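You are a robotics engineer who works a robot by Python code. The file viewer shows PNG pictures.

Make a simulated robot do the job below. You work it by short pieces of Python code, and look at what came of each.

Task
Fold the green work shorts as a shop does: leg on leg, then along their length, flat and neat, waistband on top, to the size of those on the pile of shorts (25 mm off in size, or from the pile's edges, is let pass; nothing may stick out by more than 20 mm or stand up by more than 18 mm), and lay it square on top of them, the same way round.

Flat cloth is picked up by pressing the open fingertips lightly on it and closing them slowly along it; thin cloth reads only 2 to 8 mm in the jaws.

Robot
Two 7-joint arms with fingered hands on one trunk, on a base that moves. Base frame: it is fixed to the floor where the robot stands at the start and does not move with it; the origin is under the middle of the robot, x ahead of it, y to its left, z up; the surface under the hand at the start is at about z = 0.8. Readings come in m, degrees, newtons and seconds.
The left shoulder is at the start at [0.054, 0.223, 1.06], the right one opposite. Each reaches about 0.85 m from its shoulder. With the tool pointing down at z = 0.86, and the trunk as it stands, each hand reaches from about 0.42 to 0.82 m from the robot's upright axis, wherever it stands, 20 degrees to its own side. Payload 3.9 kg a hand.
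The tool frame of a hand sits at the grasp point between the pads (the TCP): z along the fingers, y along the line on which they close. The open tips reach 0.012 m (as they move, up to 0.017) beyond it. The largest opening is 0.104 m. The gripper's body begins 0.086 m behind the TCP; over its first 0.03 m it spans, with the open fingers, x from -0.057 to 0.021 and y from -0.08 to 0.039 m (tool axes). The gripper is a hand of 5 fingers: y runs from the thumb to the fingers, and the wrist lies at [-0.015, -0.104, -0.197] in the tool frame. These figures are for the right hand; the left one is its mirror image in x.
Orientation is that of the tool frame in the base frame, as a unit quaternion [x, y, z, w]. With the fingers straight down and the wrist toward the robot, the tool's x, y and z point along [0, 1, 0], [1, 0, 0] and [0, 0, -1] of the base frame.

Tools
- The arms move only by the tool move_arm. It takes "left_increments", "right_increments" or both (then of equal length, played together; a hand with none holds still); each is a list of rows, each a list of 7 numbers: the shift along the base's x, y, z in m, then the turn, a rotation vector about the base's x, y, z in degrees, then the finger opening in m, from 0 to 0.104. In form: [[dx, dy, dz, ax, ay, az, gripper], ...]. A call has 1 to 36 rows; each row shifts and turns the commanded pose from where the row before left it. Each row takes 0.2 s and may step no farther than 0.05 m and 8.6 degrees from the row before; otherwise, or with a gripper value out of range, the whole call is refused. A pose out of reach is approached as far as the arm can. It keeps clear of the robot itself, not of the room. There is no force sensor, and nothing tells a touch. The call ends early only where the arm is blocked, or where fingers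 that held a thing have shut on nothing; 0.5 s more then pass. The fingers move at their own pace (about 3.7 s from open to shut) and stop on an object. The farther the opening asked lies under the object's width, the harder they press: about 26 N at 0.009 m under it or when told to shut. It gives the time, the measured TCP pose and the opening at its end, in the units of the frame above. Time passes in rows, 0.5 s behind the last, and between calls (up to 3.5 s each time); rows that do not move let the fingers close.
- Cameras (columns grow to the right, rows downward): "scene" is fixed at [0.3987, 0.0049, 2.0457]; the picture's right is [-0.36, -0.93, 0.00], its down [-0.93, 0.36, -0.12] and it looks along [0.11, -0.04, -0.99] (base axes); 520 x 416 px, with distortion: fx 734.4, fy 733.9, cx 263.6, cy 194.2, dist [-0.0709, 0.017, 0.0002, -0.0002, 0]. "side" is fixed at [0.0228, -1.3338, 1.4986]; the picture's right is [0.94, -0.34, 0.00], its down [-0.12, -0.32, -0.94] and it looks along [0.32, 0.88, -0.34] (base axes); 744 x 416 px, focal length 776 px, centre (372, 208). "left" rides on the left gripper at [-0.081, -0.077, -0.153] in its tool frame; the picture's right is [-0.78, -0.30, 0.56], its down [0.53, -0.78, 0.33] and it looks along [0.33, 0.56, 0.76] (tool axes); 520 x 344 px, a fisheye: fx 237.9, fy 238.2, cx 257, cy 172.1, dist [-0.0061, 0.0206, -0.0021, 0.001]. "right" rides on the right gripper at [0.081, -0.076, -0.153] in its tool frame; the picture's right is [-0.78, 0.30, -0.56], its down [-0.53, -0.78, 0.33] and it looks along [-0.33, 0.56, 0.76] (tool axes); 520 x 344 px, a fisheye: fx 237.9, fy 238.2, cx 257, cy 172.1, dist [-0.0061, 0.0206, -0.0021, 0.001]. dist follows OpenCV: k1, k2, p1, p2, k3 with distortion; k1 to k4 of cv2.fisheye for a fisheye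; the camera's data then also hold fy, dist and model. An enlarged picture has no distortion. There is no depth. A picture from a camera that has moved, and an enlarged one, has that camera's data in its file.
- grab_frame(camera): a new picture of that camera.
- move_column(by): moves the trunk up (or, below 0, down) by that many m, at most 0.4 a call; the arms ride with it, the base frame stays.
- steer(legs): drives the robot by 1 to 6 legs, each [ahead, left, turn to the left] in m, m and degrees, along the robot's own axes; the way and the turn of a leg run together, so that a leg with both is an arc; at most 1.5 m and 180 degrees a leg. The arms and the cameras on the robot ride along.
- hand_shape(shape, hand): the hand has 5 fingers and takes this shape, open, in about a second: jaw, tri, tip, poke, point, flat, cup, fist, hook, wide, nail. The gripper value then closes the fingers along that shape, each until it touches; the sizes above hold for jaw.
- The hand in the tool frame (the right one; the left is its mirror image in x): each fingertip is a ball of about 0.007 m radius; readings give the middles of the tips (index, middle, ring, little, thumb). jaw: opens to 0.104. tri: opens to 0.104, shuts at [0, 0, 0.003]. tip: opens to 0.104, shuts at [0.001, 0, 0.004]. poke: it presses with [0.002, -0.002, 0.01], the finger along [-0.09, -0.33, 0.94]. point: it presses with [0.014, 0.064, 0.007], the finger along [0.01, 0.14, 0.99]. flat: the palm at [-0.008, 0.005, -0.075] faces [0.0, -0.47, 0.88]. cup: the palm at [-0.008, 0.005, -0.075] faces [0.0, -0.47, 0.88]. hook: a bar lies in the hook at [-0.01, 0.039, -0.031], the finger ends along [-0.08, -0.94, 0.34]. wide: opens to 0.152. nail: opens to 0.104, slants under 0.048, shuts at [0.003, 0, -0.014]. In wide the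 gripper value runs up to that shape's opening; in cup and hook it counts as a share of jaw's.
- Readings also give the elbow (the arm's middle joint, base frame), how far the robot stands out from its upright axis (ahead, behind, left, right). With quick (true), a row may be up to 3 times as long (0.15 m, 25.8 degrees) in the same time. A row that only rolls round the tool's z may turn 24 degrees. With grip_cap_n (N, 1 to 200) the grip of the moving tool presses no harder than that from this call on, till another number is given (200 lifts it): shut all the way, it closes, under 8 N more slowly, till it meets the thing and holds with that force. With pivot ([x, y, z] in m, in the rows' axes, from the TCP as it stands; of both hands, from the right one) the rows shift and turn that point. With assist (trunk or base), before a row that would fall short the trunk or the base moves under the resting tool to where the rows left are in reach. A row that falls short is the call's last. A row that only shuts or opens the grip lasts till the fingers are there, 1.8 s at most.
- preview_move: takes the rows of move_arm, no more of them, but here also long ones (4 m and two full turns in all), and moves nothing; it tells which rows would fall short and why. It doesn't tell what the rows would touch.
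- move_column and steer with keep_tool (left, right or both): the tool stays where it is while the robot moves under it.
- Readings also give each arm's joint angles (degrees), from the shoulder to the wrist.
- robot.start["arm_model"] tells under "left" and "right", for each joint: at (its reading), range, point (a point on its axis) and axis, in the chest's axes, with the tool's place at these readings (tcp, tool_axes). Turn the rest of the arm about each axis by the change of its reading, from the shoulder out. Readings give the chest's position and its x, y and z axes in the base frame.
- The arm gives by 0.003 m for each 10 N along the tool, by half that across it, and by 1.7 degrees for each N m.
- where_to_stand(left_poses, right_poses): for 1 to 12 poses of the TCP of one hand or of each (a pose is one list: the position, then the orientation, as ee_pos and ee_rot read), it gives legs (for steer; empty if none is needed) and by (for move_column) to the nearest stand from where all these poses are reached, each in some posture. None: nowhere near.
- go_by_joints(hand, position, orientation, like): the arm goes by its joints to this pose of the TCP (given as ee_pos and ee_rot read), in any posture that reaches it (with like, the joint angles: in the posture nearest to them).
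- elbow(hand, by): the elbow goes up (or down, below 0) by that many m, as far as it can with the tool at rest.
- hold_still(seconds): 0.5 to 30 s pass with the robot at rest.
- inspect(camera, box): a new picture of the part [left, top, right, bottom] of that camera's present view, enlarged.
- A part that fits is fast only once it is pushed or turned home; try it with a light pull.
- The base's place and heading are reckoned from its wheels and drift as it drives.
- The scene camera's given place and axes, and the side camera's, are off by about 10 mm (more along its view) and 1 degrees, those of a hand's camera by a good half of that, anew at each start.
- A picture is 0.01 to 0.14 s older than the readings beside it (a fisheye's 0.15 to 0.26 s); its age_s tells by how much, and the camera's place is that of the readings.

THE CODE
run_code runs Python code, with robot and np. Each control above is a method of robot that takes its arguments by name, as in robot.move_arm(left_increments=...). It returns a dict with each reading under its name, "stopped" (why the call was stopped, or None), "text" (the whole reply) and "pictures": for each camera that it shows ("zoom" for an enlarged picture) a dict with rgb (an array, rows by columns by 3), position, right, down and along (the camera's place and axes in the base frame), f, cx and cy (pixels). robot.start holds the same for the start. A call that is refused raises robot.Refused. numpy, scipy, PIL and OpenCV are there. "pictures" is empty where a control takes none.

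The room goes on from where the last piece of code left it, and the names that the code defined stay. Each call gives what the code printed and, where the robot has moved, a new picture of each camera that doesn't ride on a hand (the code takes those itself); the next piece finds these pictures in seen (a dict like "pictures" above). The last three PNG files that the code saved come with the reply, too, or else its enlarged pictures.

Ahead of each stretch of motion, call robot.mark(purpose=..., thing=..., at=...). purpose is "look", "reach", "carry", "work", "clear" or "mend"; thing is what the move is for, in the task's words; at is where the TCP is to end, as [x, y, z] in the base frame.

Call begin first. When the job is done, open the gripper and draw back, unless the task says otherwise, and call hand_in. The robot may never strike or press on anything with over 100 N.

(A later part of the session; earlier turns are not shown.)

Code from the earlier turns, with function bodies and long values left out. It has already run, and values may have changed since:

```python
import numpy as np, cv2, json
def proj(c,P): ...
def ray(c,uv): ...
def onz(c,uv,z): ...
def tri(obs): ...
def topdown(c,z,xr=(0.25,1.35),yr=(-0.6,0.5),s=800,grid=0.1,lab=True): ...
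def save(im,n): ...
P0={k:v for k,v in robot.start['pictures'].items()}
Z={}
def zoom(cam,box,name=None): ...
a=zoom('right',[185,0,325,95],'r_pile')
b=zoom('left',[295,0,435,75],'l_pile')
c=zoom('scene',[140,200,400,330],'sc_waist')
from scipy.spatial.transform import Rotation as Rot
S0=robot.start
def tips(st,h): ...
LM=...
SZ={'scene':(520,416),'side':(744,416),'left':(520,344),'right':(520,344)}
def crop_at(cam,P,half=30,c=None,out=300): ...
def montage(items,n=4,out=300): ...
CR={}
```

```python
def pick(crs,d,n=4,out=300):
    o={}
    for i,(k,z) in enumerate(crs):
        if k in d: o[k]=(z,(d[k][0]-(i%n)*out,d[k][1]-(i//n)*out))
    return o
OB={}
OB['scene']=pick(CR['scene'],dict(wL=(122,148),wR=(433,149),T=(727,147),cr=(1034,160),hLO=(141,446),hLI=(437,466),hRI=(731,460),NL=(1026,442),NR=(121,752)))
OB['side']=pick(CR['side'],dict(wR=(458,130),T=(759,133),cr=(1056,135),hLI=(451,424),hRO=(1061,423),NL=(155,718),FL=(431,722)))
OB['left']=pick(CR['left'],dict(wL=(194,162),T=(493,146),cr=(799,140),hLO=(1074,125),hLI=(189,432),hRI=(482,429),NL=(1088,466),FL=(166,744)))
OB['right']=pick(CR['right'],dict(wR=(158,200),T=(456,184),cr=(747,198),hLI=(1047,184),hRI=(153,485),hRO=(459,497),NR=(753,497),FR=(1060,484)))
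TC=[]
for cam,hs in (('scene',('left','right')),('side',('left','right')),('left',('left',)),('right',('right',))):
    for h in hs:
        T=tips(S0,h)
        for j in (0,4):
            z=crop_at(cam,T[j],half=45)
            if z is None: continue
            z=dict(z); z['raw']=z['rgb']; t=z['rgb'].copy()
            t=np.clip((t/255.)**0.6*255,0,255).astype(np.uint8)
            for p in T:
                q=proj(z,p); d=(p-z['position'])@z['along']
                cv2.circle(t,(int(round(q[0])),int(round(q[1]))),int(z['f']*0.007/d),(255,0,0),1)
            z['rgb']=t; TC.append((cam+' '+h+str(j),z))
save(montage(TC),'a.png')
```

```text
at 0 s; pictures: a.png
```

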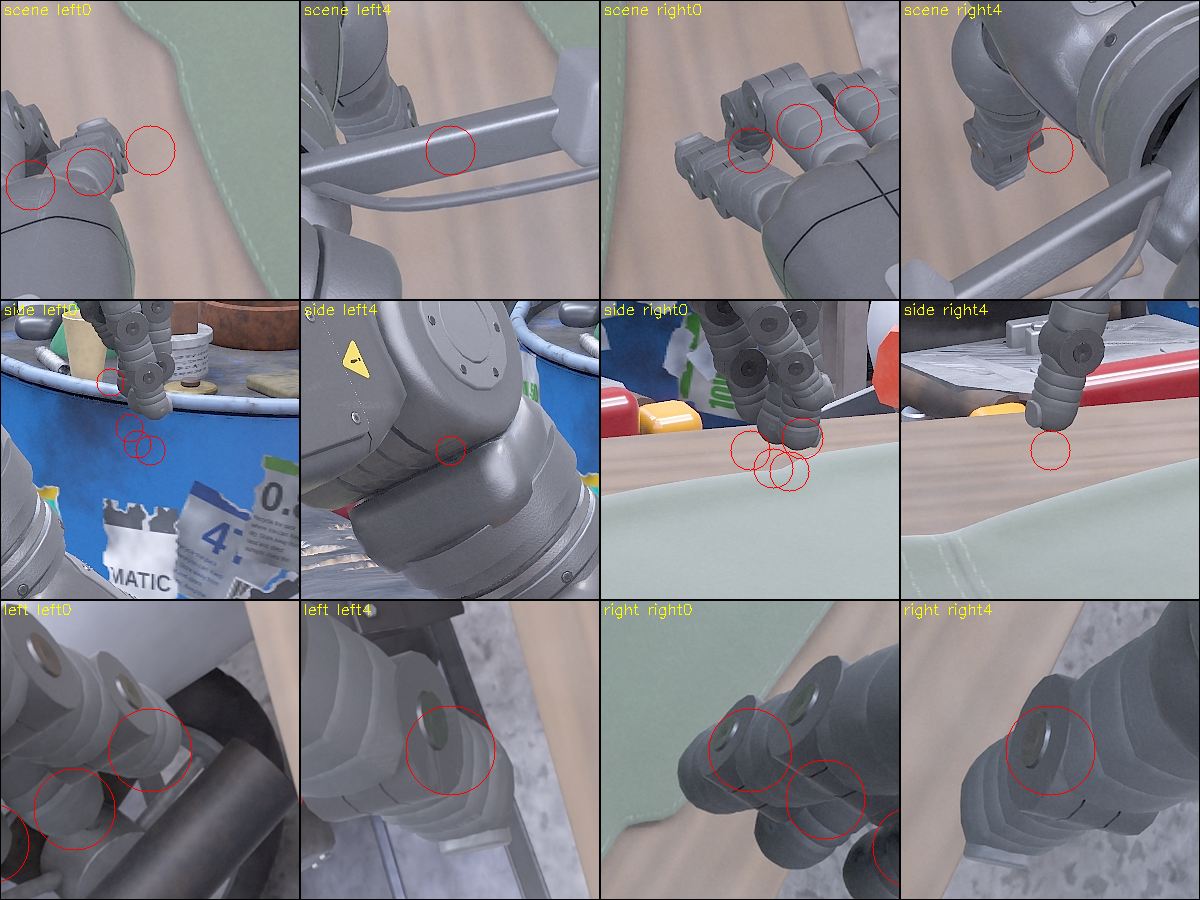

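```python
from scipy.optimize import least_squares
TCd=dict(TC)
def tpick(name,uv):
    i=[k for k,_ in TC].index(name); return TCd[name],(uv[0]-(i%4)*300,uv[1]-(i//4)*300)
TL,TR=tips(S0,'left'),tips(S0,'right')
# known-point observations: cam, picture, uv, P, sigma px
KN=[('side',*tpick('side right4',(1056,408)),TR[4],4),('side',*tpick('side left0',(150,402)),TL[0],4),('side',*tpick('side right0',(799,429)),TR[1],5),
('scene',*tpick('scene right4',(998,162)),TR[4],7),('scene',*tpick('scene right0',(699,157)),TR[0],7),('scene',*tpick('scene left0',(99,143)),TL[0],8),
('left',*tpick('left left0',(160,752)),TL[0],15),('left',*tpick('left left4',(470,800)),TL[4],15),
('right',*tpick('right right0',(714,775)),TR[0],15),('right',*tpick('right right4',(1005,815)),TR[4],15)]
CAL={k:np.zeros(6) for k in SZ}
def fix(c,cam,cal=None):
    # cal: rotation (rad) and shift in the camera's own axes
    p=(cal or CAL)[cam]; B=np.array([c['right'],c['down'],c['along']]).T
    U,_,Vt=np.linalg.svd(B); B=U@Vt
    B2=B@Rot.from_rotvec(p[:3]).as_matrix(); c=dict(c)
    c['position']=np.array(c['position'])+B@p[3:]; c['right'],c['down'],c['along']=B2.T
    return c
cams=list(SZ); names=list(LM)
def unpack(x):
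    cal={k:x[6*i:6*i+6] for i,k in enumerate(cams)}; pts={k:x[24+3*i:27+3*i] for i,k in enumerate(names)}
    return cal,pts,x[-1]
def res(x,verbose=False):
    cal,pts,zt=unpack(x); r=[]
    for cam in cams:
        for k,(z,uv) in OB[cam].items():
            e=proj(fix(z,cam,cal),pts[k])-uv; r+=list(e/2.0)
            if verbose: print(cam,k,e.round(1))
        s=(np.radians(0.7),0.008) if cam in('scene','side') else (np.radians(0.45),0.004)
        r+=list(cal[cam][:3]/s[0])+list(cal[cam][3:]/(np.array([1,1,2 if cam in('scene','side') else 1.5])*s[1]))
    for cam,z,uv,P,s in KN:
        e=proj(fix(z,cam,cal),P)-uv; r+=list(e/s)
        if verbose: print('kn',cam,e.round(1))
    for k in('NL','NR','FL','FR'): r.append((pts[k][2]-zt)/0.0005)
    a=pts['NL']-pts['NR']; b=pts['FL']-pts['NL']
    r+=list((pts['FR']-pts['NR']-b)[:2]/0.002); r.append(a@b/0.002)
    return np.array(r)
x0=np.concatenate([np.zeros(24),np.array([LM[k] for k in names]).ravel(),[0.8]])
sol=least_squares(res,x0,loss='soft_l1'); res(sol.x,True)
cal,pts,zt=unpack(sol.x); CAL=cal
for k in cams: print(k,np.degrees(cal[k][:3]).round(2),(cal[k][3:]*1000).round(1))
for k in names: print(k,pts[k].round(4))
cov=np.linalg.inv(sol.jac.T@sol.jac); print('zt',zt,np.sqrt(cov[-1,-1]), np.sqrt(np.diag(cov))[24:-1].reshape(-1,3).round(4))
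```

```text
scene wL [ 0. -0.]
scene wR [-0.2  0.4]
scene T [-1.7 -0. ]
scene cr [0.3 0.5]
scene hLO [-0.4  0.2]
scene hLI [0.5 0.9]
scene hRI [ 1.3 -0.9]
scene NL [-0.4 -0.1]
scene NR [ 0.6 -1.3]
side wR [ 0.3 -0. ]
side T [0.4 0.2]
side cr [-0.2 -0.3]
side hLI [ 0.8 -0.6]
side hRO [-0.  0.]
side NL [-0.6 -0.4]
side FL [-0.2  0.5]
left wL [-0.  0.]
left T [0.9 0.2]
left cr [-0.4  0.9]
left hLO [ 0.4 -0.2]
left hLI [-0.7  0.4]
left hRI [-0.1 -0.2]
left NL [ 0.2 -0.3]
left FL [ 0.4 -0.2]
right wR [0.1 0.1]
right T [0.2 0.2]
right cr [ 1.5 -0.2]
right hLI [0.5 0.2]
right hRI [-3.2 -0.2]
right hRO [ 0. -0.]
right NR [-0.8  0.4]
right FR [-0.1 -0.6]
kn side [-0.6  1.7]
kn side [2.5 2.3]
kn side [-17.8  -2.7]
kn scene [-1.4 -5.1]
kn scene [0.  1.1]
kn scene [0.9 7.6]
kn left [-13.3  -4.4]
kn left [-3.5 -5.2]
kn right [8.7 4.3]
kn right [  9.3 -17.1]
scene [ 0.07  0.77 -0.22] [ 0.7  0.  -1.6]
side [-0.66  0.1   0.08] [-4.1  0.3 10.8]
left [-0.18  0.42  0.31] [-1.7 -1.  11.8]
right [ 0.32 -0.01 -0.08] [ 4.7 -3.7  4.5]
wL [0.4089 0.1669 0.8099]
wR [ 0.3574 -0.2224  0.8101]
T [ 0.4443 -0.0375  0.8038]
cr [ 0.67   -0.068   0.8034]
hLO [0.8997 0.2209 0.8075]
hLI [ 0.8612 -0.0594  0.803 ]
hRI [ 0.8536 -0.1271  0.8023]
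hRO [ 0.8158 -0.4058  0.8076]
NL [0.3901 0.3316 0.7993]
NR [ 0.2954 -0.3798  0.7994]
FL [1.3008 0.2104 0.7994]
FR [ 1.2056 -0.5016  0.7993]
zt 0.7993731460155178 0.002683782634004683 [[0.0015 0.0018 0.0065]
 [0.0012 0.0014 0.002 ]
 [0.0011 0.0014 0.0021]
 [0.0016 0.0015 0.0022]
 [0.0034 0.0025 0.0042]
 [0.0023 0.0018 0.0024]
 [0.0025 0.0019 0.0027]
 [0.0027 0.0022 0.0022]
 [0.0017 0.0024 0.0027]
 [0.0017 0.0022 0.0027]
 [0.0049 0.0033 0.0027]
 [0.0053 0.0033 0.0027]]
at 0 s; pictures: none, as the robot has not moved
```

```python
zr,zl,zs=fix(Z['r_pile'],'right'),fix(Z['l_pile'],'left'),fix(Z['s_pile'],'side')
h=lambda u,v:((u+0.5)/2-0.5,(v+0.5)/2-0.5)
PP={}
for k,a,b,c in (('wN',h(163,328),h(243,712),(25,69)),('wF',h(375,216),h(105,555),(340,32)),('fF',h(809,574),h(484,118),None),('fN',h(654,796),h(848,260),(327,290)),('leg1',h(551,290),h(145,411),(590,69)),('leg2',h(575,306),h(153,391),(637,81)),
   ('b_wN',h(138,400),h(257,768),(22,137)),('b_fN',h(606,848),h(838,345),(312,362)),('m_wN',h(138,380),h(264,752),(4,108)),('m_fN',h(630,825),h(851,303),(316,328))):
    obs=[(zr,a),(zl,b)]+([(zs,c)] if c else [])
    p,e=tri(obs); PP[k]=p; print(k,p.round(4),np.round(e,4))
save(np.hstack([topdown(zr,0.85,(0.85,1.3),(-0.4,0.05),1400,0.05),topdown(zl,0.85,(0.85,1.3),(-0.4,0.05),1400,0.05),topdown(zs,0.85,(0.85,1.3),(-0.4,0.05),1400,0.05)]),'a.png')
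```

```text
wN [ 0.948 -0.04   0.843] [0.0027 0.0017 0.001 ]
wF [ 1.1316 -0.0572  0.8447] [0.001  0.0008 0.0006]
fF [ 1.1969 -0.3295  0.8456] [0.0003 0.0003]
fN [ 0.9282 -0.3021  0.8465] [0.0007 0.001  0.0004]
leg1 [ 1.227  -0.134   0.8396] [0.001  0.0006 0.0005]
leg2 [ 1.2451 -0.1478  0.8355] [0.0012 0.0005 0.0007]
b_wN [ 0.9509 -0.0398  0.8057] [0.0006 0.0003 0.0005]
b_fN [ 0.9254 -0.3025  0.8125] [0.0013 0.0024 0.0011]
m_wN [ 0.9374 -0.0406  0.8236] [0.0013 0.0009 0.0004]
m_fN [ 0.9243 -0.3031  0.8298] [0.0006 0.0015 0.0009]
at 0 s; pictures: a.png
```

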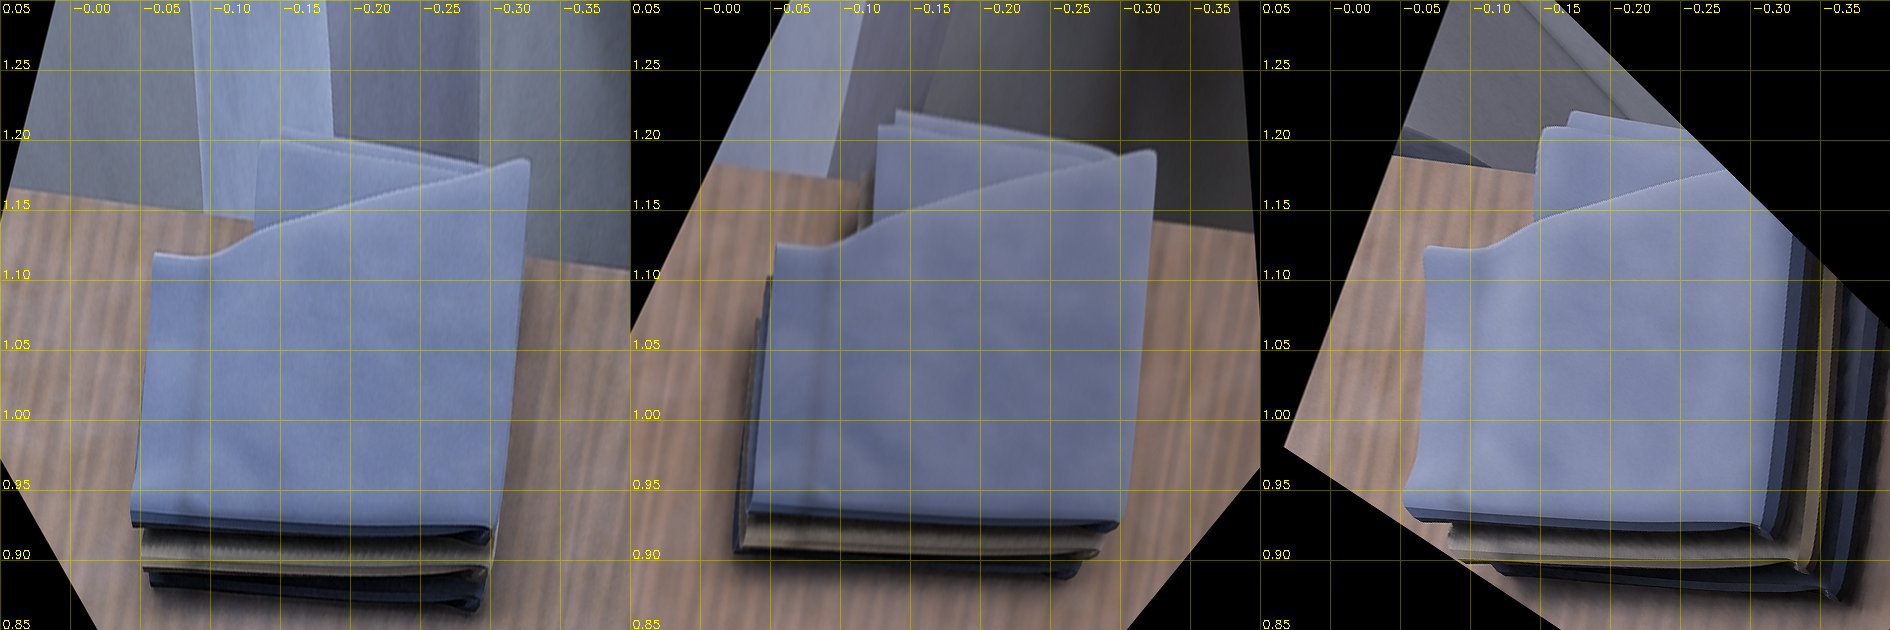

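```python
AM=S0['arm_model']
def fk_chest(h,q):
    m=AM[h]; R=np.eye(3); t=np.zeros(3); P=[];A=[]
    for i in range(7):
        p=R@np.array(m['point'][i])+t; a=R@np.array(m['axis'][i]); a/=np.linalg.norm(a)
        P.append(p);A.append(a)
        Ri=Rot.from_rotvec(a*np.radians(q[i]-m['at'][i])).as_matrix()
        R=Ri@R; t=Ri@(t-p)+p
    return R@np.array(m['tcp'])+t, R@np.array(m['tool_axes']).T, np.array(P),np.array(A)
for hh in('left','right'):
    p,R,P,A=fk_chest(hh,AM[hh]['at']); C=np.array(S0['chest axes']).T
    print(C@p+S0['chest position']); print((P@C.T+S0['chest position']).round(3)); print(np.linalg.norm(P[3]-P[1]),np.linalg.norm(P[5]-P[3]), R.T@(P[5]-p),R.T@A[6])
qd=[0.7071,0.7071,0,0]
for x in (0.7,0.76,0.8,0.84,0.88,0.92,0.96,1.0,1.1):
    r=robot.where_to_stand(right_poses=[[x,-0.22,0.81]+qd]); print(x,r['text'][:300].replace('\n',' | '))
for x in (0.78,0.84,0.9,0.96,1.02,1.1):
    r=robot.preview_move(right_increments=[[x-0.4226,0.055,0.83-1.05,0,0,0,0.1]]); print(x,r['text'][:600].replace('\n',' | '))
```

```text
[0.55133446 0.19849946 1.11393278]
[[0.054 0.154 1.06 ]
 [0.054 0.223 1.06 ]
 [0.124 0.288 1.085]
 [0.295 0.425 1.155]
 [0.354 0.366 1.209]
 [0.447 0.214 1.311]
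 [0.48  0.214 1.267]]
0.3281830891438497 0.30304992987954976 [ 0.01500676 -0.10446476 -0.19719824] [ 3.03599781e-05 -6.01755687e-01 -7.98671785e-01]
[ 0.4211955  -0.27517962  1.05129658]
[[ 0.054 -0.153  1.06 ]
 [ 0.054 -0.223  1.06 ]
 [ 0.059 -0.304  1.115]
 [ 0.088 -0.489  1.25 ]
 [ 0.168 -0.432  1.258]
 [ 0.317 -0.29   1.249]
 [ 0.35  -0.29   1.205]]
0.32819338811133897 0.30305987857187566 [-0.01499739 -0.10450558 -0.19732972] [-1.58998134e-05  6.01764238e-01  7.98677268e-01]
0.7 legs: [] | by: -0.1
0.76 legs: [[0.075, 0.0, 0.0]] | by: -0.1
0.8 legs: [[0.15, 0.0, 0.0]] | by: 0.0
0.84 legs: [[0.15, 0.0, 0.0]] | by: -0.1
0.88 legs: [[0.225, 0.0, 0.0]] | by: 0.0
0.92 legs: [[0.225, 0.0, 0.0], [0.0, 0.0, 15.0]] | by: 0.0
0.96 legs: [[0.225, 0.0, 0.0], [0.0, 0.0, 30.0]] | by: 0.0
1.0 legs: [[0.225, 0.0, 0.0], [0.0, 0.0, 30.0]] | by: 0.0
1.1 legs: [[0.525, -0.6, 0.0], [0.0, 0.0, 60.0]] | by: 0.0
0.78 right hand would fall short: row 1 (row 1: joint 1, 2 at its end (1 is at the shoulder); short by 0.093 m and 0.0 degrees; another posture of the arm reaches the last pose; with assist the robot looks for a place from which the rows are in reach) | right fingertips at the last pose, as now bent (base frame): [[0.837, -0.214, 0.828], [0.838, -0.231, 0.827], [0.838, -0.248, 0.831], [0.836, -0.263, 0.85], [0.72, -0.22, 0.829]]
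0.84 right hand would fall short: row 1 (row 1: joint 1, 2 at its end (1 is at the shoulder); short by 0.151 m and 0.0 degrees; the last pose is in reach with the trunk moved by -0.15 m; with assist the robot looks for a place from which the rows are in reach) | right fingertips at the last pose, as now bent (base frame): [[0.897, -0.214, 0.828], [0.898, -0.231, 0.827], [0.898, -0.248, 0.831], [0.896, -0.263, 0.85], [0.78, -0.22, 0.829]]
0.9 right hand would fall short: row 1 (row 1: joint 1, 2 at its end (1 is at the shoulder); short by 0.21 m and 0.0 degrees; no clear posture reaches the last pose from here; it does with the base 0.1 m ahead and 0.0 to the left and the trunk moved by -0.15; with assist the robot looks for a place from which the rows are in reach) | right fingertips at the last pose, as now bent (base frame): [[0.957, -0.214, 0.828], [0.958, -0.231, 0.827], [0.958, -0.248, 0.831], [0.956, -0.263, 0.85], [0.84, -0.22, 0.829]]
0.96 right hand would fall short: row 1 (row 1: joint 1, 2 at its end (1 is at the shoulder); short by 0.268 m and 0.0 degrees; no clear posture reaches the last pose from here; it does with the base 0.2 m ahead and 0.0 to the left and the trunk moved by -0.15; with assist the robot looks for a place from which the rows are in reach) | right fingertips at the last pose, as now bent (base frame): [[1.017, -0.214, 0.828], [1.018, -0.231, 0.827], [1.018, -0.248, 0.831], [1.016, -0.263, 0.85], [0.9, -0.22, 0.829]]
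1.02 right hand would fall short: row 1 (row 1: joint 1, 2 at its end (1 is at the shoulder); short by 0.328 m and 0.0 degrees; no clear posture reaches the last pose from here; it does with the base 0.3 m ahead and 0.0 to the left; with assist the robot looks for a place from which the rows are in reach) | right fingertips at the last pose, as now bent (base frame): [[1.077, -0.214, 0.828], [1.078, -0.231, 0.827], [1.078, -0.248, 0.831], [1.076, -0.263, 0.85], [0.96, -0.22, 0.829]]
1.1 right hand would fall short: row 1 (row 1: joint 1, 2 at its end (1 is at the shoulder); short by 0.406 m and 0.0 degrees; no clear posture reaches the last pose from here; it does with the base 0.3 m ahead and 0.0 to the left and the trunk moved by -0.15; with assist the robot looks for a place from which the rows are in reach) | right fingertips at the last pose, as now bent (base frame): [[1.157, -0.214, 0.828], [1.158, -0.231, 0.827], [1.158, -0.248, 0.831], [1.156, -0.263, 0.85], [1.04, -0.22, 0.829]]
at 0 s; pictures: scene, side
```

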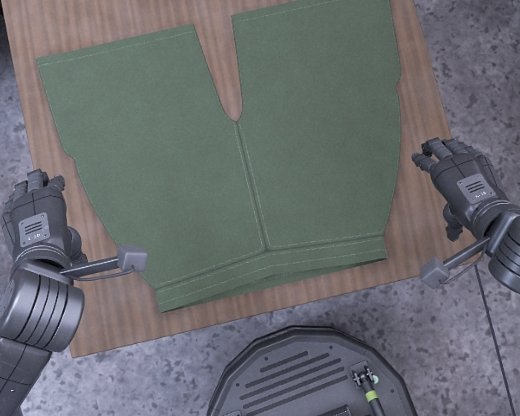

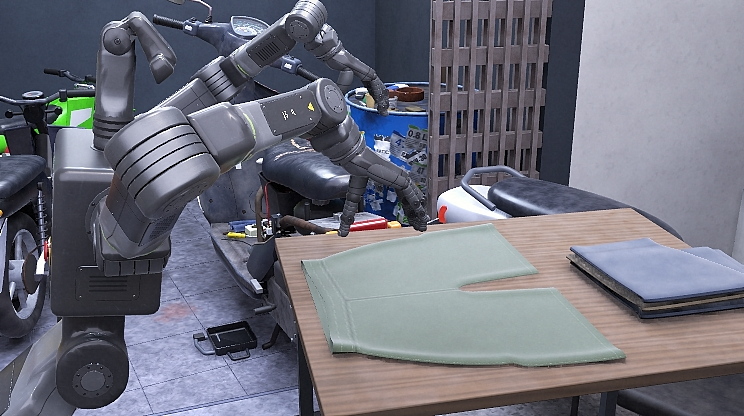

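```python
a=zoom('side',[0,100,372,416],'body'); save(cv2.resize(a['rgb'],None,fx=1.6,fy=1.6),'a.png')
b=zoom('side',[280,340,744,416],'legs'); save(cv2.resize(b['rgb'],None,fx=1.6,fy=1.6),'b.png')
F={k:fix(P0[k],k) for k in P0}
save(np.hstack([topdown(F['right'],0.0,(-0.8,2.2),(-2.2,0.8),300,0.25),topdown(F['scene'],0.0,(-0.8,2.2),(-2.2,0.8),300,0.25)]),'c.png')
```

```text
at 0 s; pictures: a.png, b.png, c.png
```

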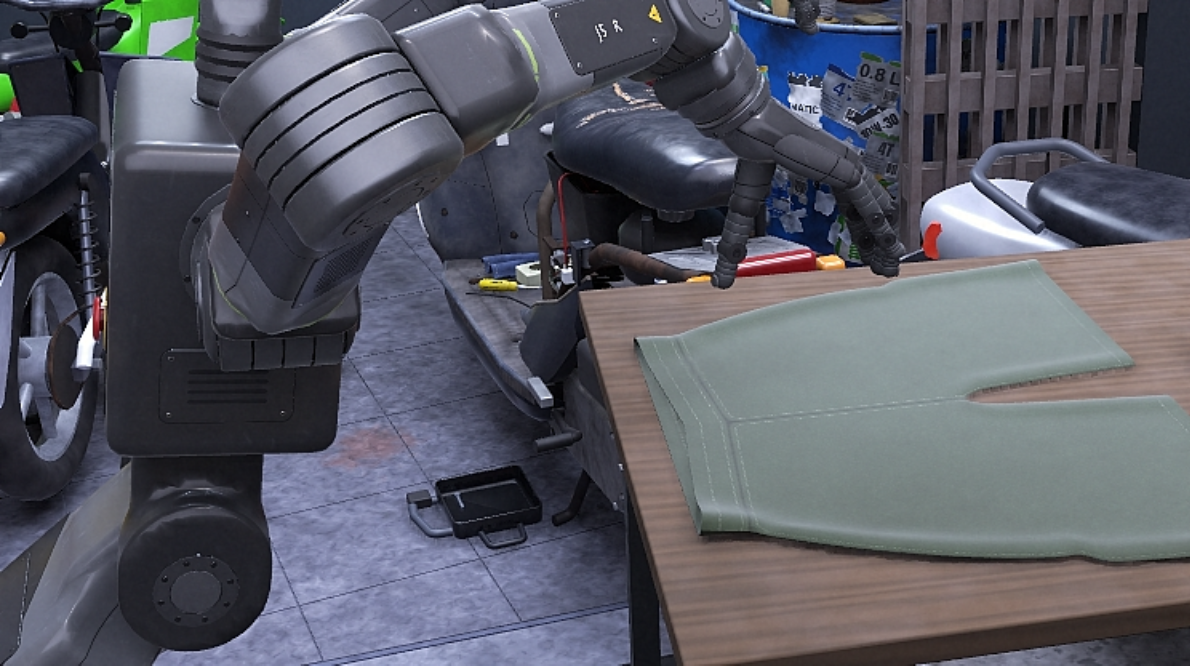

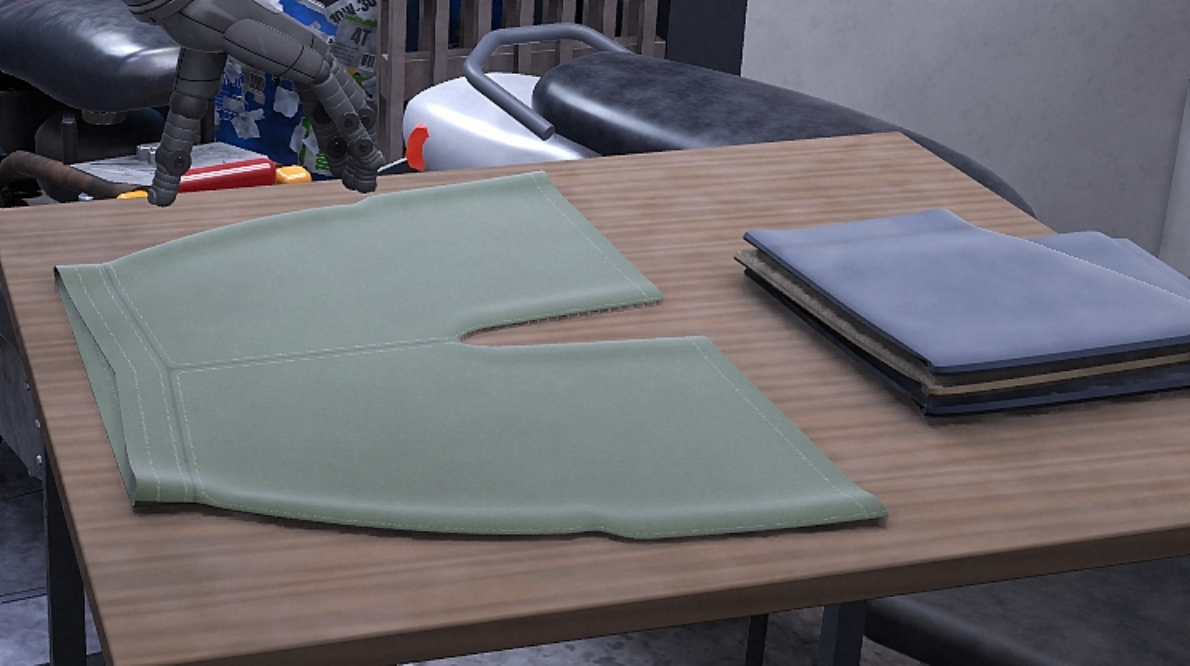

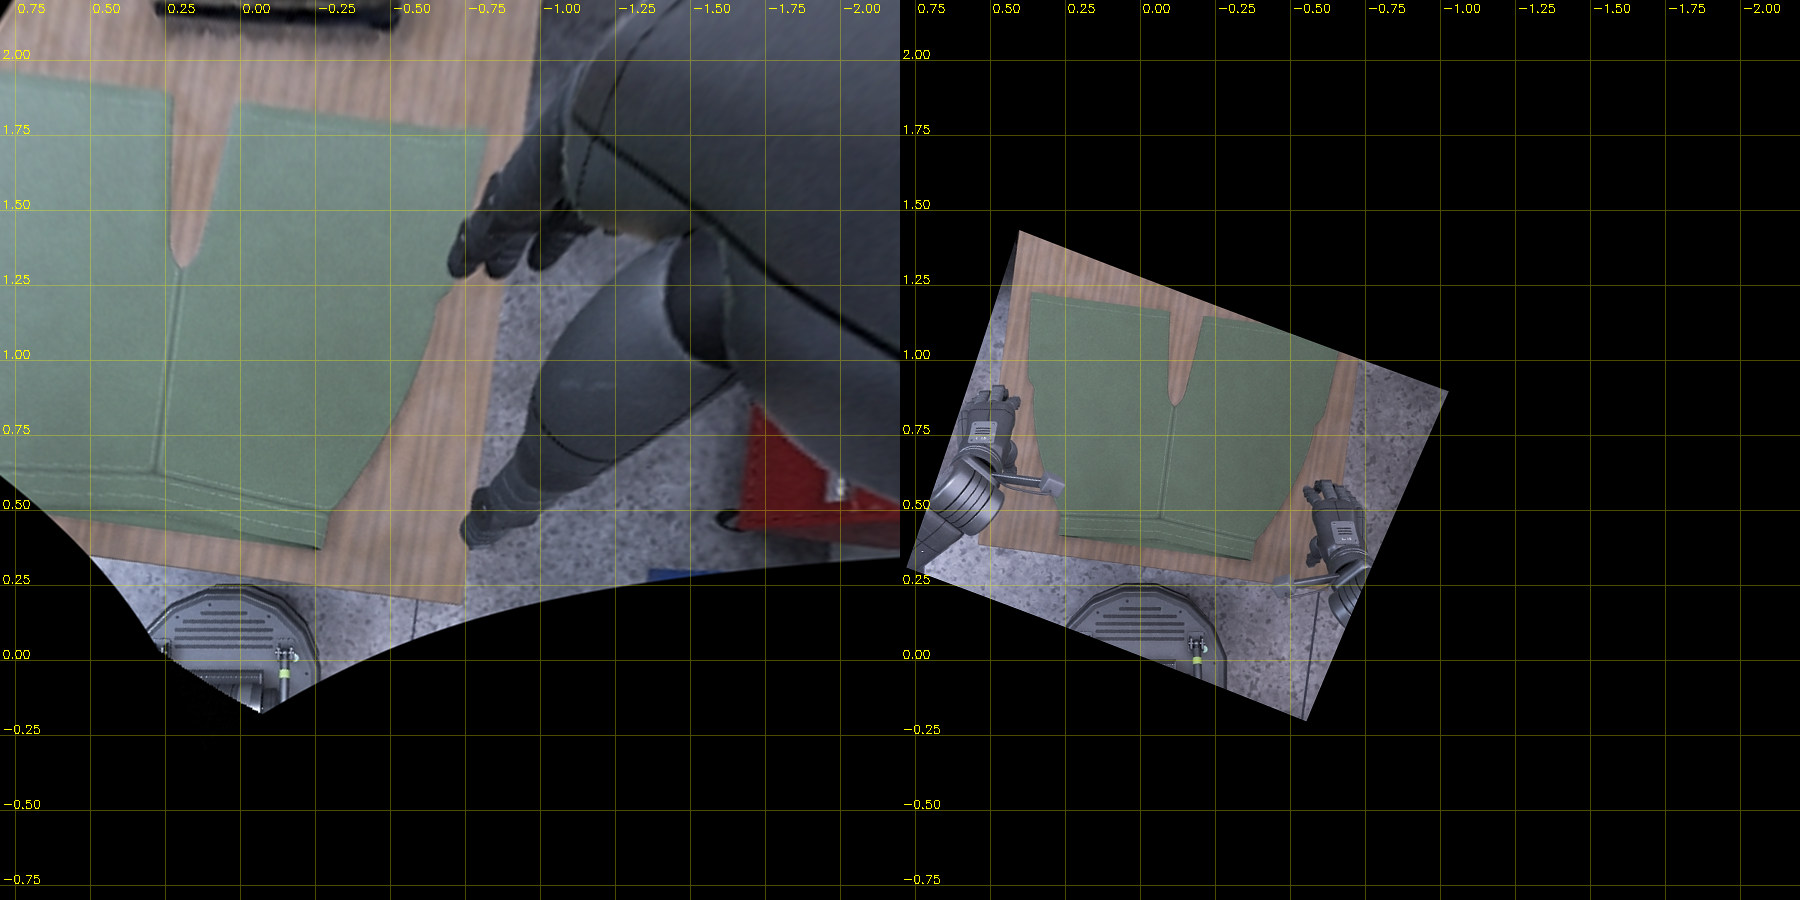

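```python
a=zoom('right',[230,240,420,344],'floorR'); save(cv2.resize(a['rgb'],None,fx=2,fy=2),'a.png')
af=fix(a,'right'); save(topdown(af,0.0,(-1.0,1.5),(-2.5,0.0),350,0.25),'b.png')
b=zoom('right',[270,100,420,220],'floorR2'); save(cv2.resize(b['rgb'],None,fx=2,fy=2),'c.png')
zb=fix(Z['body'],'side')
def ony(c,uv,y):
    d=ray(c,uv); o=np.array(c['position']); return o+d*(y-o[1])/d[1]
for n,uv,y in (('waist joint',(195,592),-0.09),('chest front bottom',(335,448),-0.12),('chest back bottom',(108,452),-0.12),('chest top back',(113,150),-0.12),('waist front',(271,570),-0.08)):
    print(n,ony(zb,(uv[0]/1.6,uv[1]/1.6),y).round(3))
```

```text
waist joint [-0.03 -0.09  0.76]
chest front bottom [ 0.089 -0.12   0.884]
chest back bottom [-0.075 -0.12   0.911]
chest top back [-0.04  -0.12   1.145]
waist front [ 0.03  -0.08   0.762]
at 0 s; pictures: a.png, b.png, c.png
```

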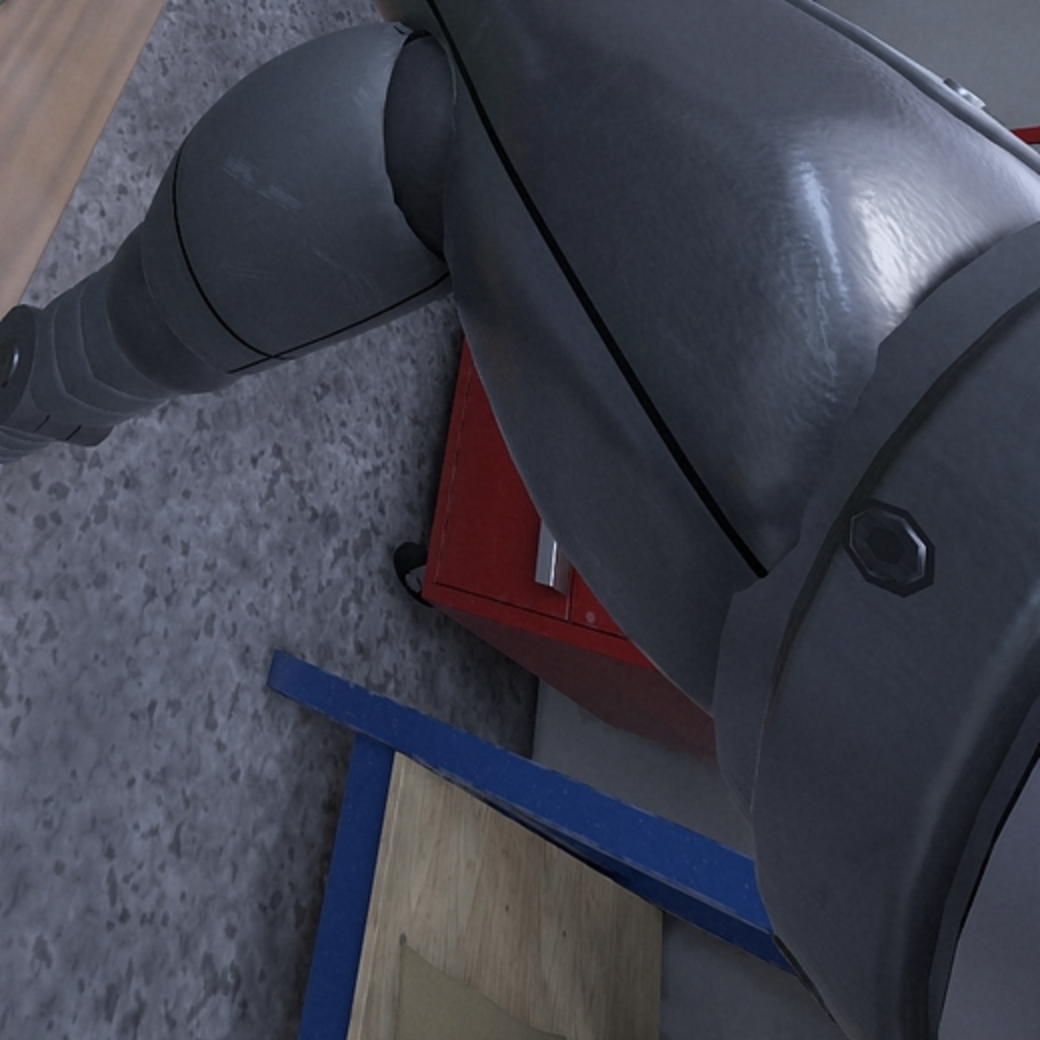

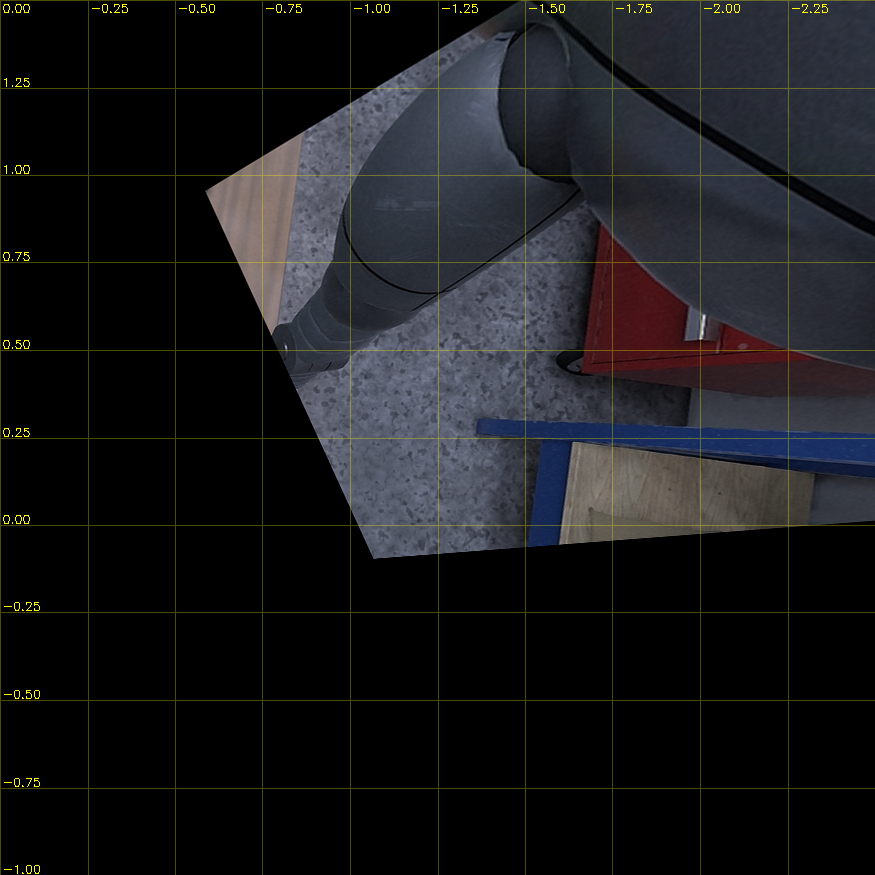

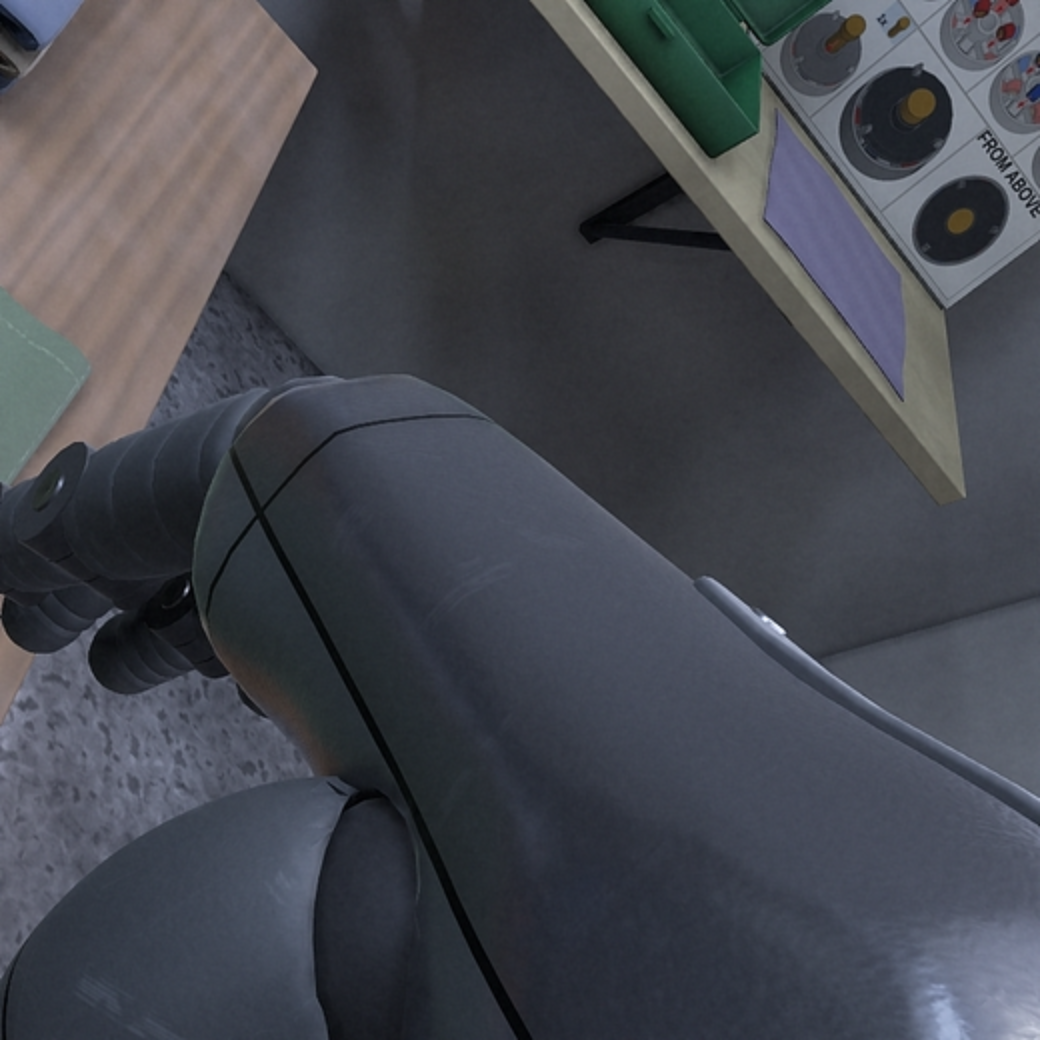

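```python
ZT=0.7994
TO=np.array([0.2954,-0.3798,0]); ta=np.arctan2(pts['FL'][1]-pts['NL'][1]+pts['FR'][1]-pts['NR'][1],pts['FL'][0]-pts['NL'][0]+pts['FR'][0]-pts['NR'][0])
RT=Rot.from_euler('z',ta); print('table angle',np.degrees(ta))
def t2b(p): return RT.apply(p)+TO
def b2t(p): return RT.inv().apply(np.asarray(p)-TO)
for k in names: print(k,b2t(pts[k]).round(4))
for k in PP: print(k,b2t(PP[k]).round(4))
R0=Rot.from_matrix(np.array([[0,1,0],[1,0,0],[0,0,-1.]]).T)
def ori(yaw,tilt=0,roll=0):
    # yaw: heading of tool y; tilt>0: fingers point toward tool +y side (thumb lower); roll>0: fingers point to the left
    return Rot.from_euler('z',yaw,degrees=True)*Rot.from_euler('y',-tilt,degrees=True)*Rot.from_euler('x',roll,degrees=True)*R0
CH_P=np.array([0.0177,-0.0008,1.0652]); CH_R=np.array(S0['chest axes']).T
def fkr(h,q):
    p,R,P,A=fk_chest(h,q); return CH_R@p+CH_P,CH_R@R,P@CH_R.T+CH_P,A@CH_R.T
LIM=np.array(AM['left']['range']); MID=LIM.mean(1); HALF=(LIM[:,1]-LIM[:,0])/2
def rv(M): return Rot.from_matrix(M).as_rotvec()
def ik(h,p,R,q0,it=60,null=0.3):
    q=np.array(q0,float); Rm=R.as_matrix()
    for i in range(it):
        pp,RR,P,A=fkr(h,q); e=np.concatenate([p-pp,0.3*rv(Rm@RR.T)])
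        J=np.vstack([np.cross(A,pp-P).T,0.3*A.T])
        Ji=J.T@np.linalg.inv(J@J.T+2e-4*np.eye(6))
        s=(q-MID)/HALF; g=-s**7*null*(1 if i<it-12 else 0)
        dq=Ji@e+(np.eye(7)-np.linalg.pinv(J)@J)@g
        n=np.abs(dq).max(); dq*=min(1,0.25/max(n,1e-9))
        q=np.clip(q+np.degrees(dq),LIM[:,0]+1,LIM[:,1]-1)
    pp,RR,P,A=fkr(h,q)
    return q,np.linalg.norm(p-pp),np.degrees(np.linalg.norm(rv(Rm@RR.T))),P[3]
def rel(stand,p,R):
    # stand (u,v,heading) in table frame
    Rs=Rot.from_euler('z',stand[2],degrees=True)
    return Rs.inv().apply(np.array(p)-[stand[0],stand[1],0]),Rs.inv()*R
QN=np.array(AM['left']['at'])
print(fkr('right',QN)[0], fkr('left',QN)[0], Rot.from_matrix(fkr('right',QN)[1]).as_quat())
def test(h,stand,poses,q=None):
    q=QN if q is None else q
    for p,R in poses:
        pr,Rr=rel(stand,p,R); q,ep,er,el=ik(h,pr,Rr,q,40)
        print(h[0],np.round(pr,2),'err %.3f %.1f'%(ep,er),q.round(0),'elb',el.round(2))
    return q
print('fold1 start')
q=test('right',(0.36,-0.10,90),[((0.50,0.66,0.815),ori(90)),((0.50,0.485,1.03),ori(90))])
q=test('right',(0.36,-0.35,90),[((0.50,0.235,1.03),ori(90)),((0.50,0.06,0.83),ori(90)),((0.50,0.06,0.83),ori(90,25))],q)
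q=test('left',(0.36,-0.10,90),[((0.06,0.55,0.815),ori(90)),((0.06,0.485,0.93),ori(90))])
q=test('left',(0.36,-0.35,90),[((0.06,0.235,0.93),ori(90)),((0.06,0.18,0.83),ori(90)),((0.06,0.18,0.83),ori(90,25))],q)
```

```text
table angle -7.600992561801635
wL [0.0401 0.5569 0.8099]
wR [0.0407 0.1643 0.8101]
T [0.1023 0.359  0.8038]
cr [0.3301 0.3586 0.8034]
hLO [0.5195 0.6753 0.8075]
hLI [0.5184 0.3924 0.803 ]
hRI [0.5198 0.3243 0.8023]
hRO [0.5193 0.0431 0.8076]
NL [-2.000e-04  7.177e-01  7.993e-01]
NR [-0.      0.      0.7994]
FL [0.9185 0.718  0.7994]
FR [ 9.184e-01 -3.000e-04  7.993e-01]
wN [0.6019 0.4231 0.843 ]
wF [0.7862 0.4304 0.8447]
fF [0.8869 0.1691 0.8456]
fN [0.617  0.1607 0.8465]
leg1 [0.8909 0.3669 0.8396]
leg2 [0.9107 0.3556 0.8355]
b_wN [0.6047 0.4238 0.8057]
b_fN [0.6142 0.16   0.8125]
m_wN [0.5915 0.4211 0.8236]
m_fN [0.6132 0.1592 0.8298]
[ 0.55276996 -0.19882922  1.11378326] [0.55283446 0.19809946 1.11393278] [ 0.70713847  0.70707401  0.00092902 -0.00081205]
fold1 start
r [ 0.76 -0.14  0.82] err 0.000 0.0 [ 91.  13. -80.  40.  60. -57.  33.] elb [ 0.38 -0.28  1.02]
r [ 0.58 -0.14  1.03] err 0.000 0.0 [117.  36. -86.  93.  75. -84.  58.] elb [ 0.32 -0.4   1.15]
r [ 0.58 -0.14  1.03] err 0.000 0.0 [120.  36. -90.  93.  77. -82.  58.] elb [ 0.31 -0.4   1.16]
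r [ 0.41 -0.14  0.83] err 0.000 0.0 [100.  48. -99. 139.  47. -85.  94.] elb [ 0.29 -0.46  1.06]
r [ 0.41 -0.14  0.83] err 0.037 5.6 [  77.   49.  -96.  143.    1. -100.   94.] elb [ 0.27 -0.46  0.97]
l [0.65 0.3  0.82] err 0.000 0.0 [ 87.  50. -80.  82.  60. -59.  38.] elb [0.28 0.46 1.02]
l [0.58 0.3  0.93] err 0.000 0.0 [ 98.  59. -77.  99.  68. -74.  41.] elb [0.24 0.49 1.06]
l [0.58 0.3  0.93] err 0.000 0.0 [ 99.  59. -78.  99.  68. -74.  42.] elb [0.24 0.49 1.06]
l [0.53 0.3  0.83] err 0.000 0.0 [ 86.  67. -80. 113.  56. -65.  52.] elb [0.2  0.52 1.03]
l [0.53 0.3  0.83] err 0.000 0.0 [ 70.  75. -78. 126.  14. -52.  78.] elb [0.15 0.53 1.01]
at 0 s; pictures: none, as the robot has not moved
```

```python
def cost(h,stand,poses,q=None):
    q=QN if q is None else q; worst=0; m=1e9
    for i,(p,R) in enumerate(poses):
        pr,Rr=rel(stand,p,R); q,ep,er,el=ik(h,pr,Rr,q,45 if i==0 else 25)
        worst=max(worst,ep+er*0.003); m=min(m,np.minimum(q-LIM[:,0],LIM[:,1]-q).min())
    return worst,m
import itertools,time
t0=time.time()
def f2(v,yaw,sgn=1): return [((0.06,v,0.812),ori(yaw)),((0.18,v,0.96),ori(yaw)),((0.31,v,1.04),ori(yaw)),((0.43,v,0.96),ori(yaw)),((0.53,v,0.85),ori(yaw)),((0.32,v,0.815),ori(yaw))]
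for stand in [(-0.05,-0.28,45),(0.0,-0.28,45),(0.1,-0.27,45),(0.1,-0.27,60),(0.2,-0.25,60),(0.2,-0.25,45),(-0.1,-0.25,45),(-0.2,-0.1,30),(-0.25,0.0,20),(-0.25,0.25,0),(-0.2,0.33,0),(0.3,-0.22,60),(0.3,-0.22,90)]:
    print(stand,'L',np.round(cost('left',stand,f2(0.335,-10)),3),'R',np.round(cost('right',stand,f2(0.185,10)),3),'R180',np.round(cost('right',stand,f2(0.185,170)),3))
print(time.time()-t0)
```

```text
(-0.05, -0.28, 45) L [1.207 1.   ] R [0.184 1.   ] R180 [0.123 1.   ]
(0.0, -0.28, 45) L [1.274 1.   ] R [0.258 1.   ] R180 [0.092 1.   ]
(0.1, -0.27, 45) L [ 0.    15.883] R [0.39 1.  ] R180 [0.134 1.   ]
(0.1, -0.27, 60) L [1.003 1.   ] R [0.249 1.   ] R180 [0.    9.442]
(0.2, -0.25, 60) L [ 0.    28.405] R [0.393 1.   ] R180 [0.066 1.   ]
(0.2, -0.25, 45) L [ 0.   28.63] R [0.505 1.   ] R180 [0.248 1.   ]
(-0.1, -0.25, 45) L [1.243 1.   ] R [0.062 1.   ] R180 [0.135 1.   ]
(-0.2, -0.1, 30) L [1.302 1.   ] R [0.    9.153] R180 [0.177 1.   ]
(-0.25, 0.0, 20) L [1.279 1.   ] R [ 0.021 15.324] R180 [0.209 1.   ]
(-0.25, 0.25, 0) L [0.088 1.   ] R [0.064 1.   ] R180 [0.215 1.   ]
(-0.2, 0.33, 0) L [0.038 1.   ] R [0.255 1.   ] R180 [0.154 1.   ]
(0.3, -0.22, 60) L [ 0.    26.984] R [0.526 1.   ] R180 [0.228 1.   ]
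(0.3, -0.22, 90) L [0.103 1.   ] R [0.277 1.   ] R180 [ 0.    16.577]
1.8755621910095215
at 0 s; pictures: none, as the robot has not moved
```

```python
def rod(a,t):
    K=np.array([[0,-a[2],a[1]],[a[2],0,-a[0]],[-a[1],a[0],0]]); return np.eye(3)+np.sin(t)*K+(1-np.cos(t))*K@K
_M={h:(np.array(AM[h]['point']),np.array(AM[h]['axis'])/np.linalg.norm(AM[h]['axis'],axis=1)[:,None],np.array(AM[h]['at']),np.array(AM[h]['tcp']),np.array(AM[h]['tool_axes']).T) for h in('left','right')}
def fk_chest(h,q):
    pt,ax,at,tcp,TA=_M[h]; R=np.eye(3); t=np.zeros(3); P=np.zeros((7,3));A=np.zeros((7,3)); d=np.radians(q-at)
    for i in range(7):
        p=R@pt[i]+t; a=R@ax[i]; P[i]=p;A[i]=a
        Ri=rod(a,d[i]); R=Ri@R; t=Ri@(t-p)+p
    return R@tcp+t,R@TA,P,A
SEEDS=[QN,np.array([90,20,-80,50,60,-60,35.]),np.array([40,30,-30,90,20,-60,0.]),np.array([60,10,-20,80,60,-90,-40.]),np.array([90,50,-90,110,40,-40,90.]),np.array([30,20,-10,90,-30,-60,60.]),np.array([70,30,-60,80,110,-90,-20.])]
def gik(h,p,R):
    best=None
    for s in SEEDS:
        q,ep,er,el=ik(h,p,R,s,45,0.5)
        m=np.minimum(q-LIM[:,0],LIM[:,1]-q).min(); e=ep+er*0.003
        sc=(-e*1000 if e>0.002 else m)
        if best is None or sc>best[0]: best=(sc,q,el)
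        if sc>20: break
    return best
t0=time.time()
for yaw in (-90,-60,-30,0,45,90):
    print('right hand, yaw',yaw,' rows x, cols y=',(-0.6,-0.45,-0.3,-0.15,0,0.15,0.3))
    for x in (0.3,0.4,0.5,0.6,0.7):
        print(x,['%5.0f'%gik('right',np.array([x,y,0.815]),ori(yaw))[0] for y in (-0.6,-0.45,-0.3,-0.15,0,0.15,0.3)])
print(time.time()-t0)
```

```text
right hand, yaw -90  rows x, cols y= (-0.6, -0.45, -0.3, -0.15, 0, 0.15, 0.3)
0.3 ['   26', '    6', '  -18', '  -14', '  -36', ' -127', ' -322']
0.4 ['   23', '    9', '   10', '  -16', '   -5', '  -96', ' -415']
0.5 ['   25', '   15', '   13', '   12', '   11', ' -186', ' -404']
0.6 ['   31', '   20', '   16', '   14', '    3', ' -221', ' -418']
0.7 ['  -55', '  -13', '    5', '  -24', '  -98', ' -261', ' -432']
right hand, yaw -60  rows x, cols y= (-0.6, -0.45, -0.3, -0.15, 0, 0.15, 0.3)
0.3 ['   23', '   -8', '  -78', '  -39', '  -12', '  -80', ' -336']
0.4 ['   37', '   17', '   10', '   12', '    9', '  -51', ' -354']
0.5 ['   42', '   26', '   18', '   18', '   19', '  -69', ' -424']
0.6 ['   45', '   31', '   23', '   21', '   17', ' -232', ' -395']
0.7 ['  -20', '   39', '   30', '   25', '  -41', ' -214', ' -424']
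right hand, yaw -30  rows x, cols y= (-0.6, -0.45, -0.3, -0.15, 0, 0.15, 0.3)
0.3 ['   27', '    2', ' -163', '  -70', '    8', '  -38', ' -284']
0.4 ['   40', '   16', '    4', '    8', '   21', '    3', ' -273']
0.5 ['   57', '   34', '   24', '   23', '   24', '    6', ' -324']
0.6 ['   60', '   48', '   36', '   29', '   27', '  -36', ' -438']
0.7 ['  -14', '   52', '   43', '   37', '   16', ' -156', ' -378']
right hand, yaw 0  rows x, cols y= (-0.6, -0.45, -0.3, -0.15, 0, 0.15, 0.3)
0.3 ['   28', '   10', ' -126', '  -98', '    4', '    5', ' -197']
0.4 ['   45', '   23', '    5', '    3', '   18', '   13', ' -161']
0.5 ['   62', '   40', '   25', '   23', '   32', '   17', ' -191']
0.6 ['   47', '   62', '   48', '   43', '   38', '   12', ' -254']
0.7 ['  -39', '   45', '   57', '   49', '   27', '  -91', ' -306']
right hand, yaw 45  rows x, cols y= (-0.6, -0.45, -0.3, -0.15, 0, 0.15, 0.3)
0.3 ['   39', '   27', '    3', '  -98', '  -11', '   22', '  -32']
0.4 ['   34', '   40', '   19', '   10', '   17', '   28', '    2']
0.5 ['   35', '   52', '   39', '   32', '   37', '   28', '  -26']
0.6 ['  -36', '   45', '   56', '   57', '   45', '   21', ' -186']
0.7 [' -108', '  -29', '   39', '   48', '   30', '  -26', ' -220']
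right hand, yaw 90  rows x, cols y= (-0.6, -0.45, -0.3, -0.15, 0, 0.15, 0.3)
0.3 ['   30', '   36', '   17', '    6', '   11', '   30', '    5']
0.4 ['   11', '   30', '   36', '   27', '   31', '   32', '    5']
0.5 ['  -36', '   22', '   35', '   44', '   49', '   26', '  -92']
0.6 [' -103', '  -20', '   27', '   36', '   36', '   10', ' -171']
0.7 [' -181', ' -104', '  -52', '  -30', '  -39', '  -82', ' -211']
11.324421882629395
at 0 s; pictures: none, as the robot has not moved
```

```python
a=zoom('side',[280,340,416,416],'leg'); im=np.clip((a['rgb']/255.)**0.55*255,0,255).astype(np.uint8); save(im,'a.png')
def pose_b(p,R): return list(t2b(p))+list((RT*R).as_quat())
def stand_from(legs):
    x,y,t=0,0,0
    for a_,l_,w in legs:
        w=np.radians(w); 
        if abs(w)<1e-6: dx,dy=a_,l_
        else: dx=(a_*np.sin(w)-l_*(1-np.cos(w)))/w; dy=(a_*(1-np.cos(w))+l_*np.sin(w))/w
        x+=dx*np.cos(t)-dy*np.sin(t); y+=dx*np.sin(t)+dy*np.cos(t); t+=w
    return b2t([x,y,0])[:2].round(3),round(np.degrees(t-ta),1)
for L,Rr in (([pose_b((0.06,0.55,0.815),ori(90))],[pose_b((0.49,0.66,0.815),ori(90))]),
             ([pose_b((0.06,0.18,0.83),ori(90))],[pose_b((0.49,0.06,0.83),ori(90))]),
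             ([pose_b((0.63,0.19,0.87),ori(90)),pose_b((0.63,0.5,1.05),ori(90))],[pose_b((0.86,0.19,0.87),ori(90)),pose_b((0.86,0.5,1.05),ori(90))]),
             ([pose_b((0.15,0.64,0.82),ori(90))],[pose_b((0.6,0.64,0.82),ori(90))]),
             ([pose_b((0.05,0.62,0.82),ori(90))],[pose_b((0.5,0.62,0.82),ori(90))]),
             ([pose_b((0.15,0.55,0.82),ori(90))],[pose_b((0.6,0.55,0.82),ori(90))]),):
    r=robot.where_to_stand(left_poses=L,right_poses=Rr); print(r['text'].replace('\n',' | '), stand_from(r['legs']) if r.get('legs') else None)
```

```text
legs: [[0.225, 0.0, 0.0], [0.0, 0.0, 60.0]] | by: 0.1 (array([-0.12 ,  0.367]), np.float64(67.6))
legs: [[0.525, -0.6, 0.0]] | by: 0.0 (array([ 0.257, -0.188]), np.float64(7.6))
legs: [[0.825, -0.45, 0.0], [0.0, 0.0, 60.0]] | by: 0.2 (array([0.534, 0.   ]), np.float64(67.6))
legs: [[0.225, 0.0, 0.0], [0.0, 0.0, 60.0]] | by: 0.1 (array([-0.12 ,  0.367]), np.float64(67.6))
legs: [[0.225, 0.0, 0.0], [0.0, 0.0, 60.0]] | by: 0.1 (array([-0.12 ,  0.367]), np.float64(67.6))
legs: [[0.675, -0.45, 0.0], [0.0, 0.0, 90.0]] | by: 0.1 (array([ 0.386, -0.019]), np.float64(97.6))
at 0 s; pictures: scene, side, a.png
```

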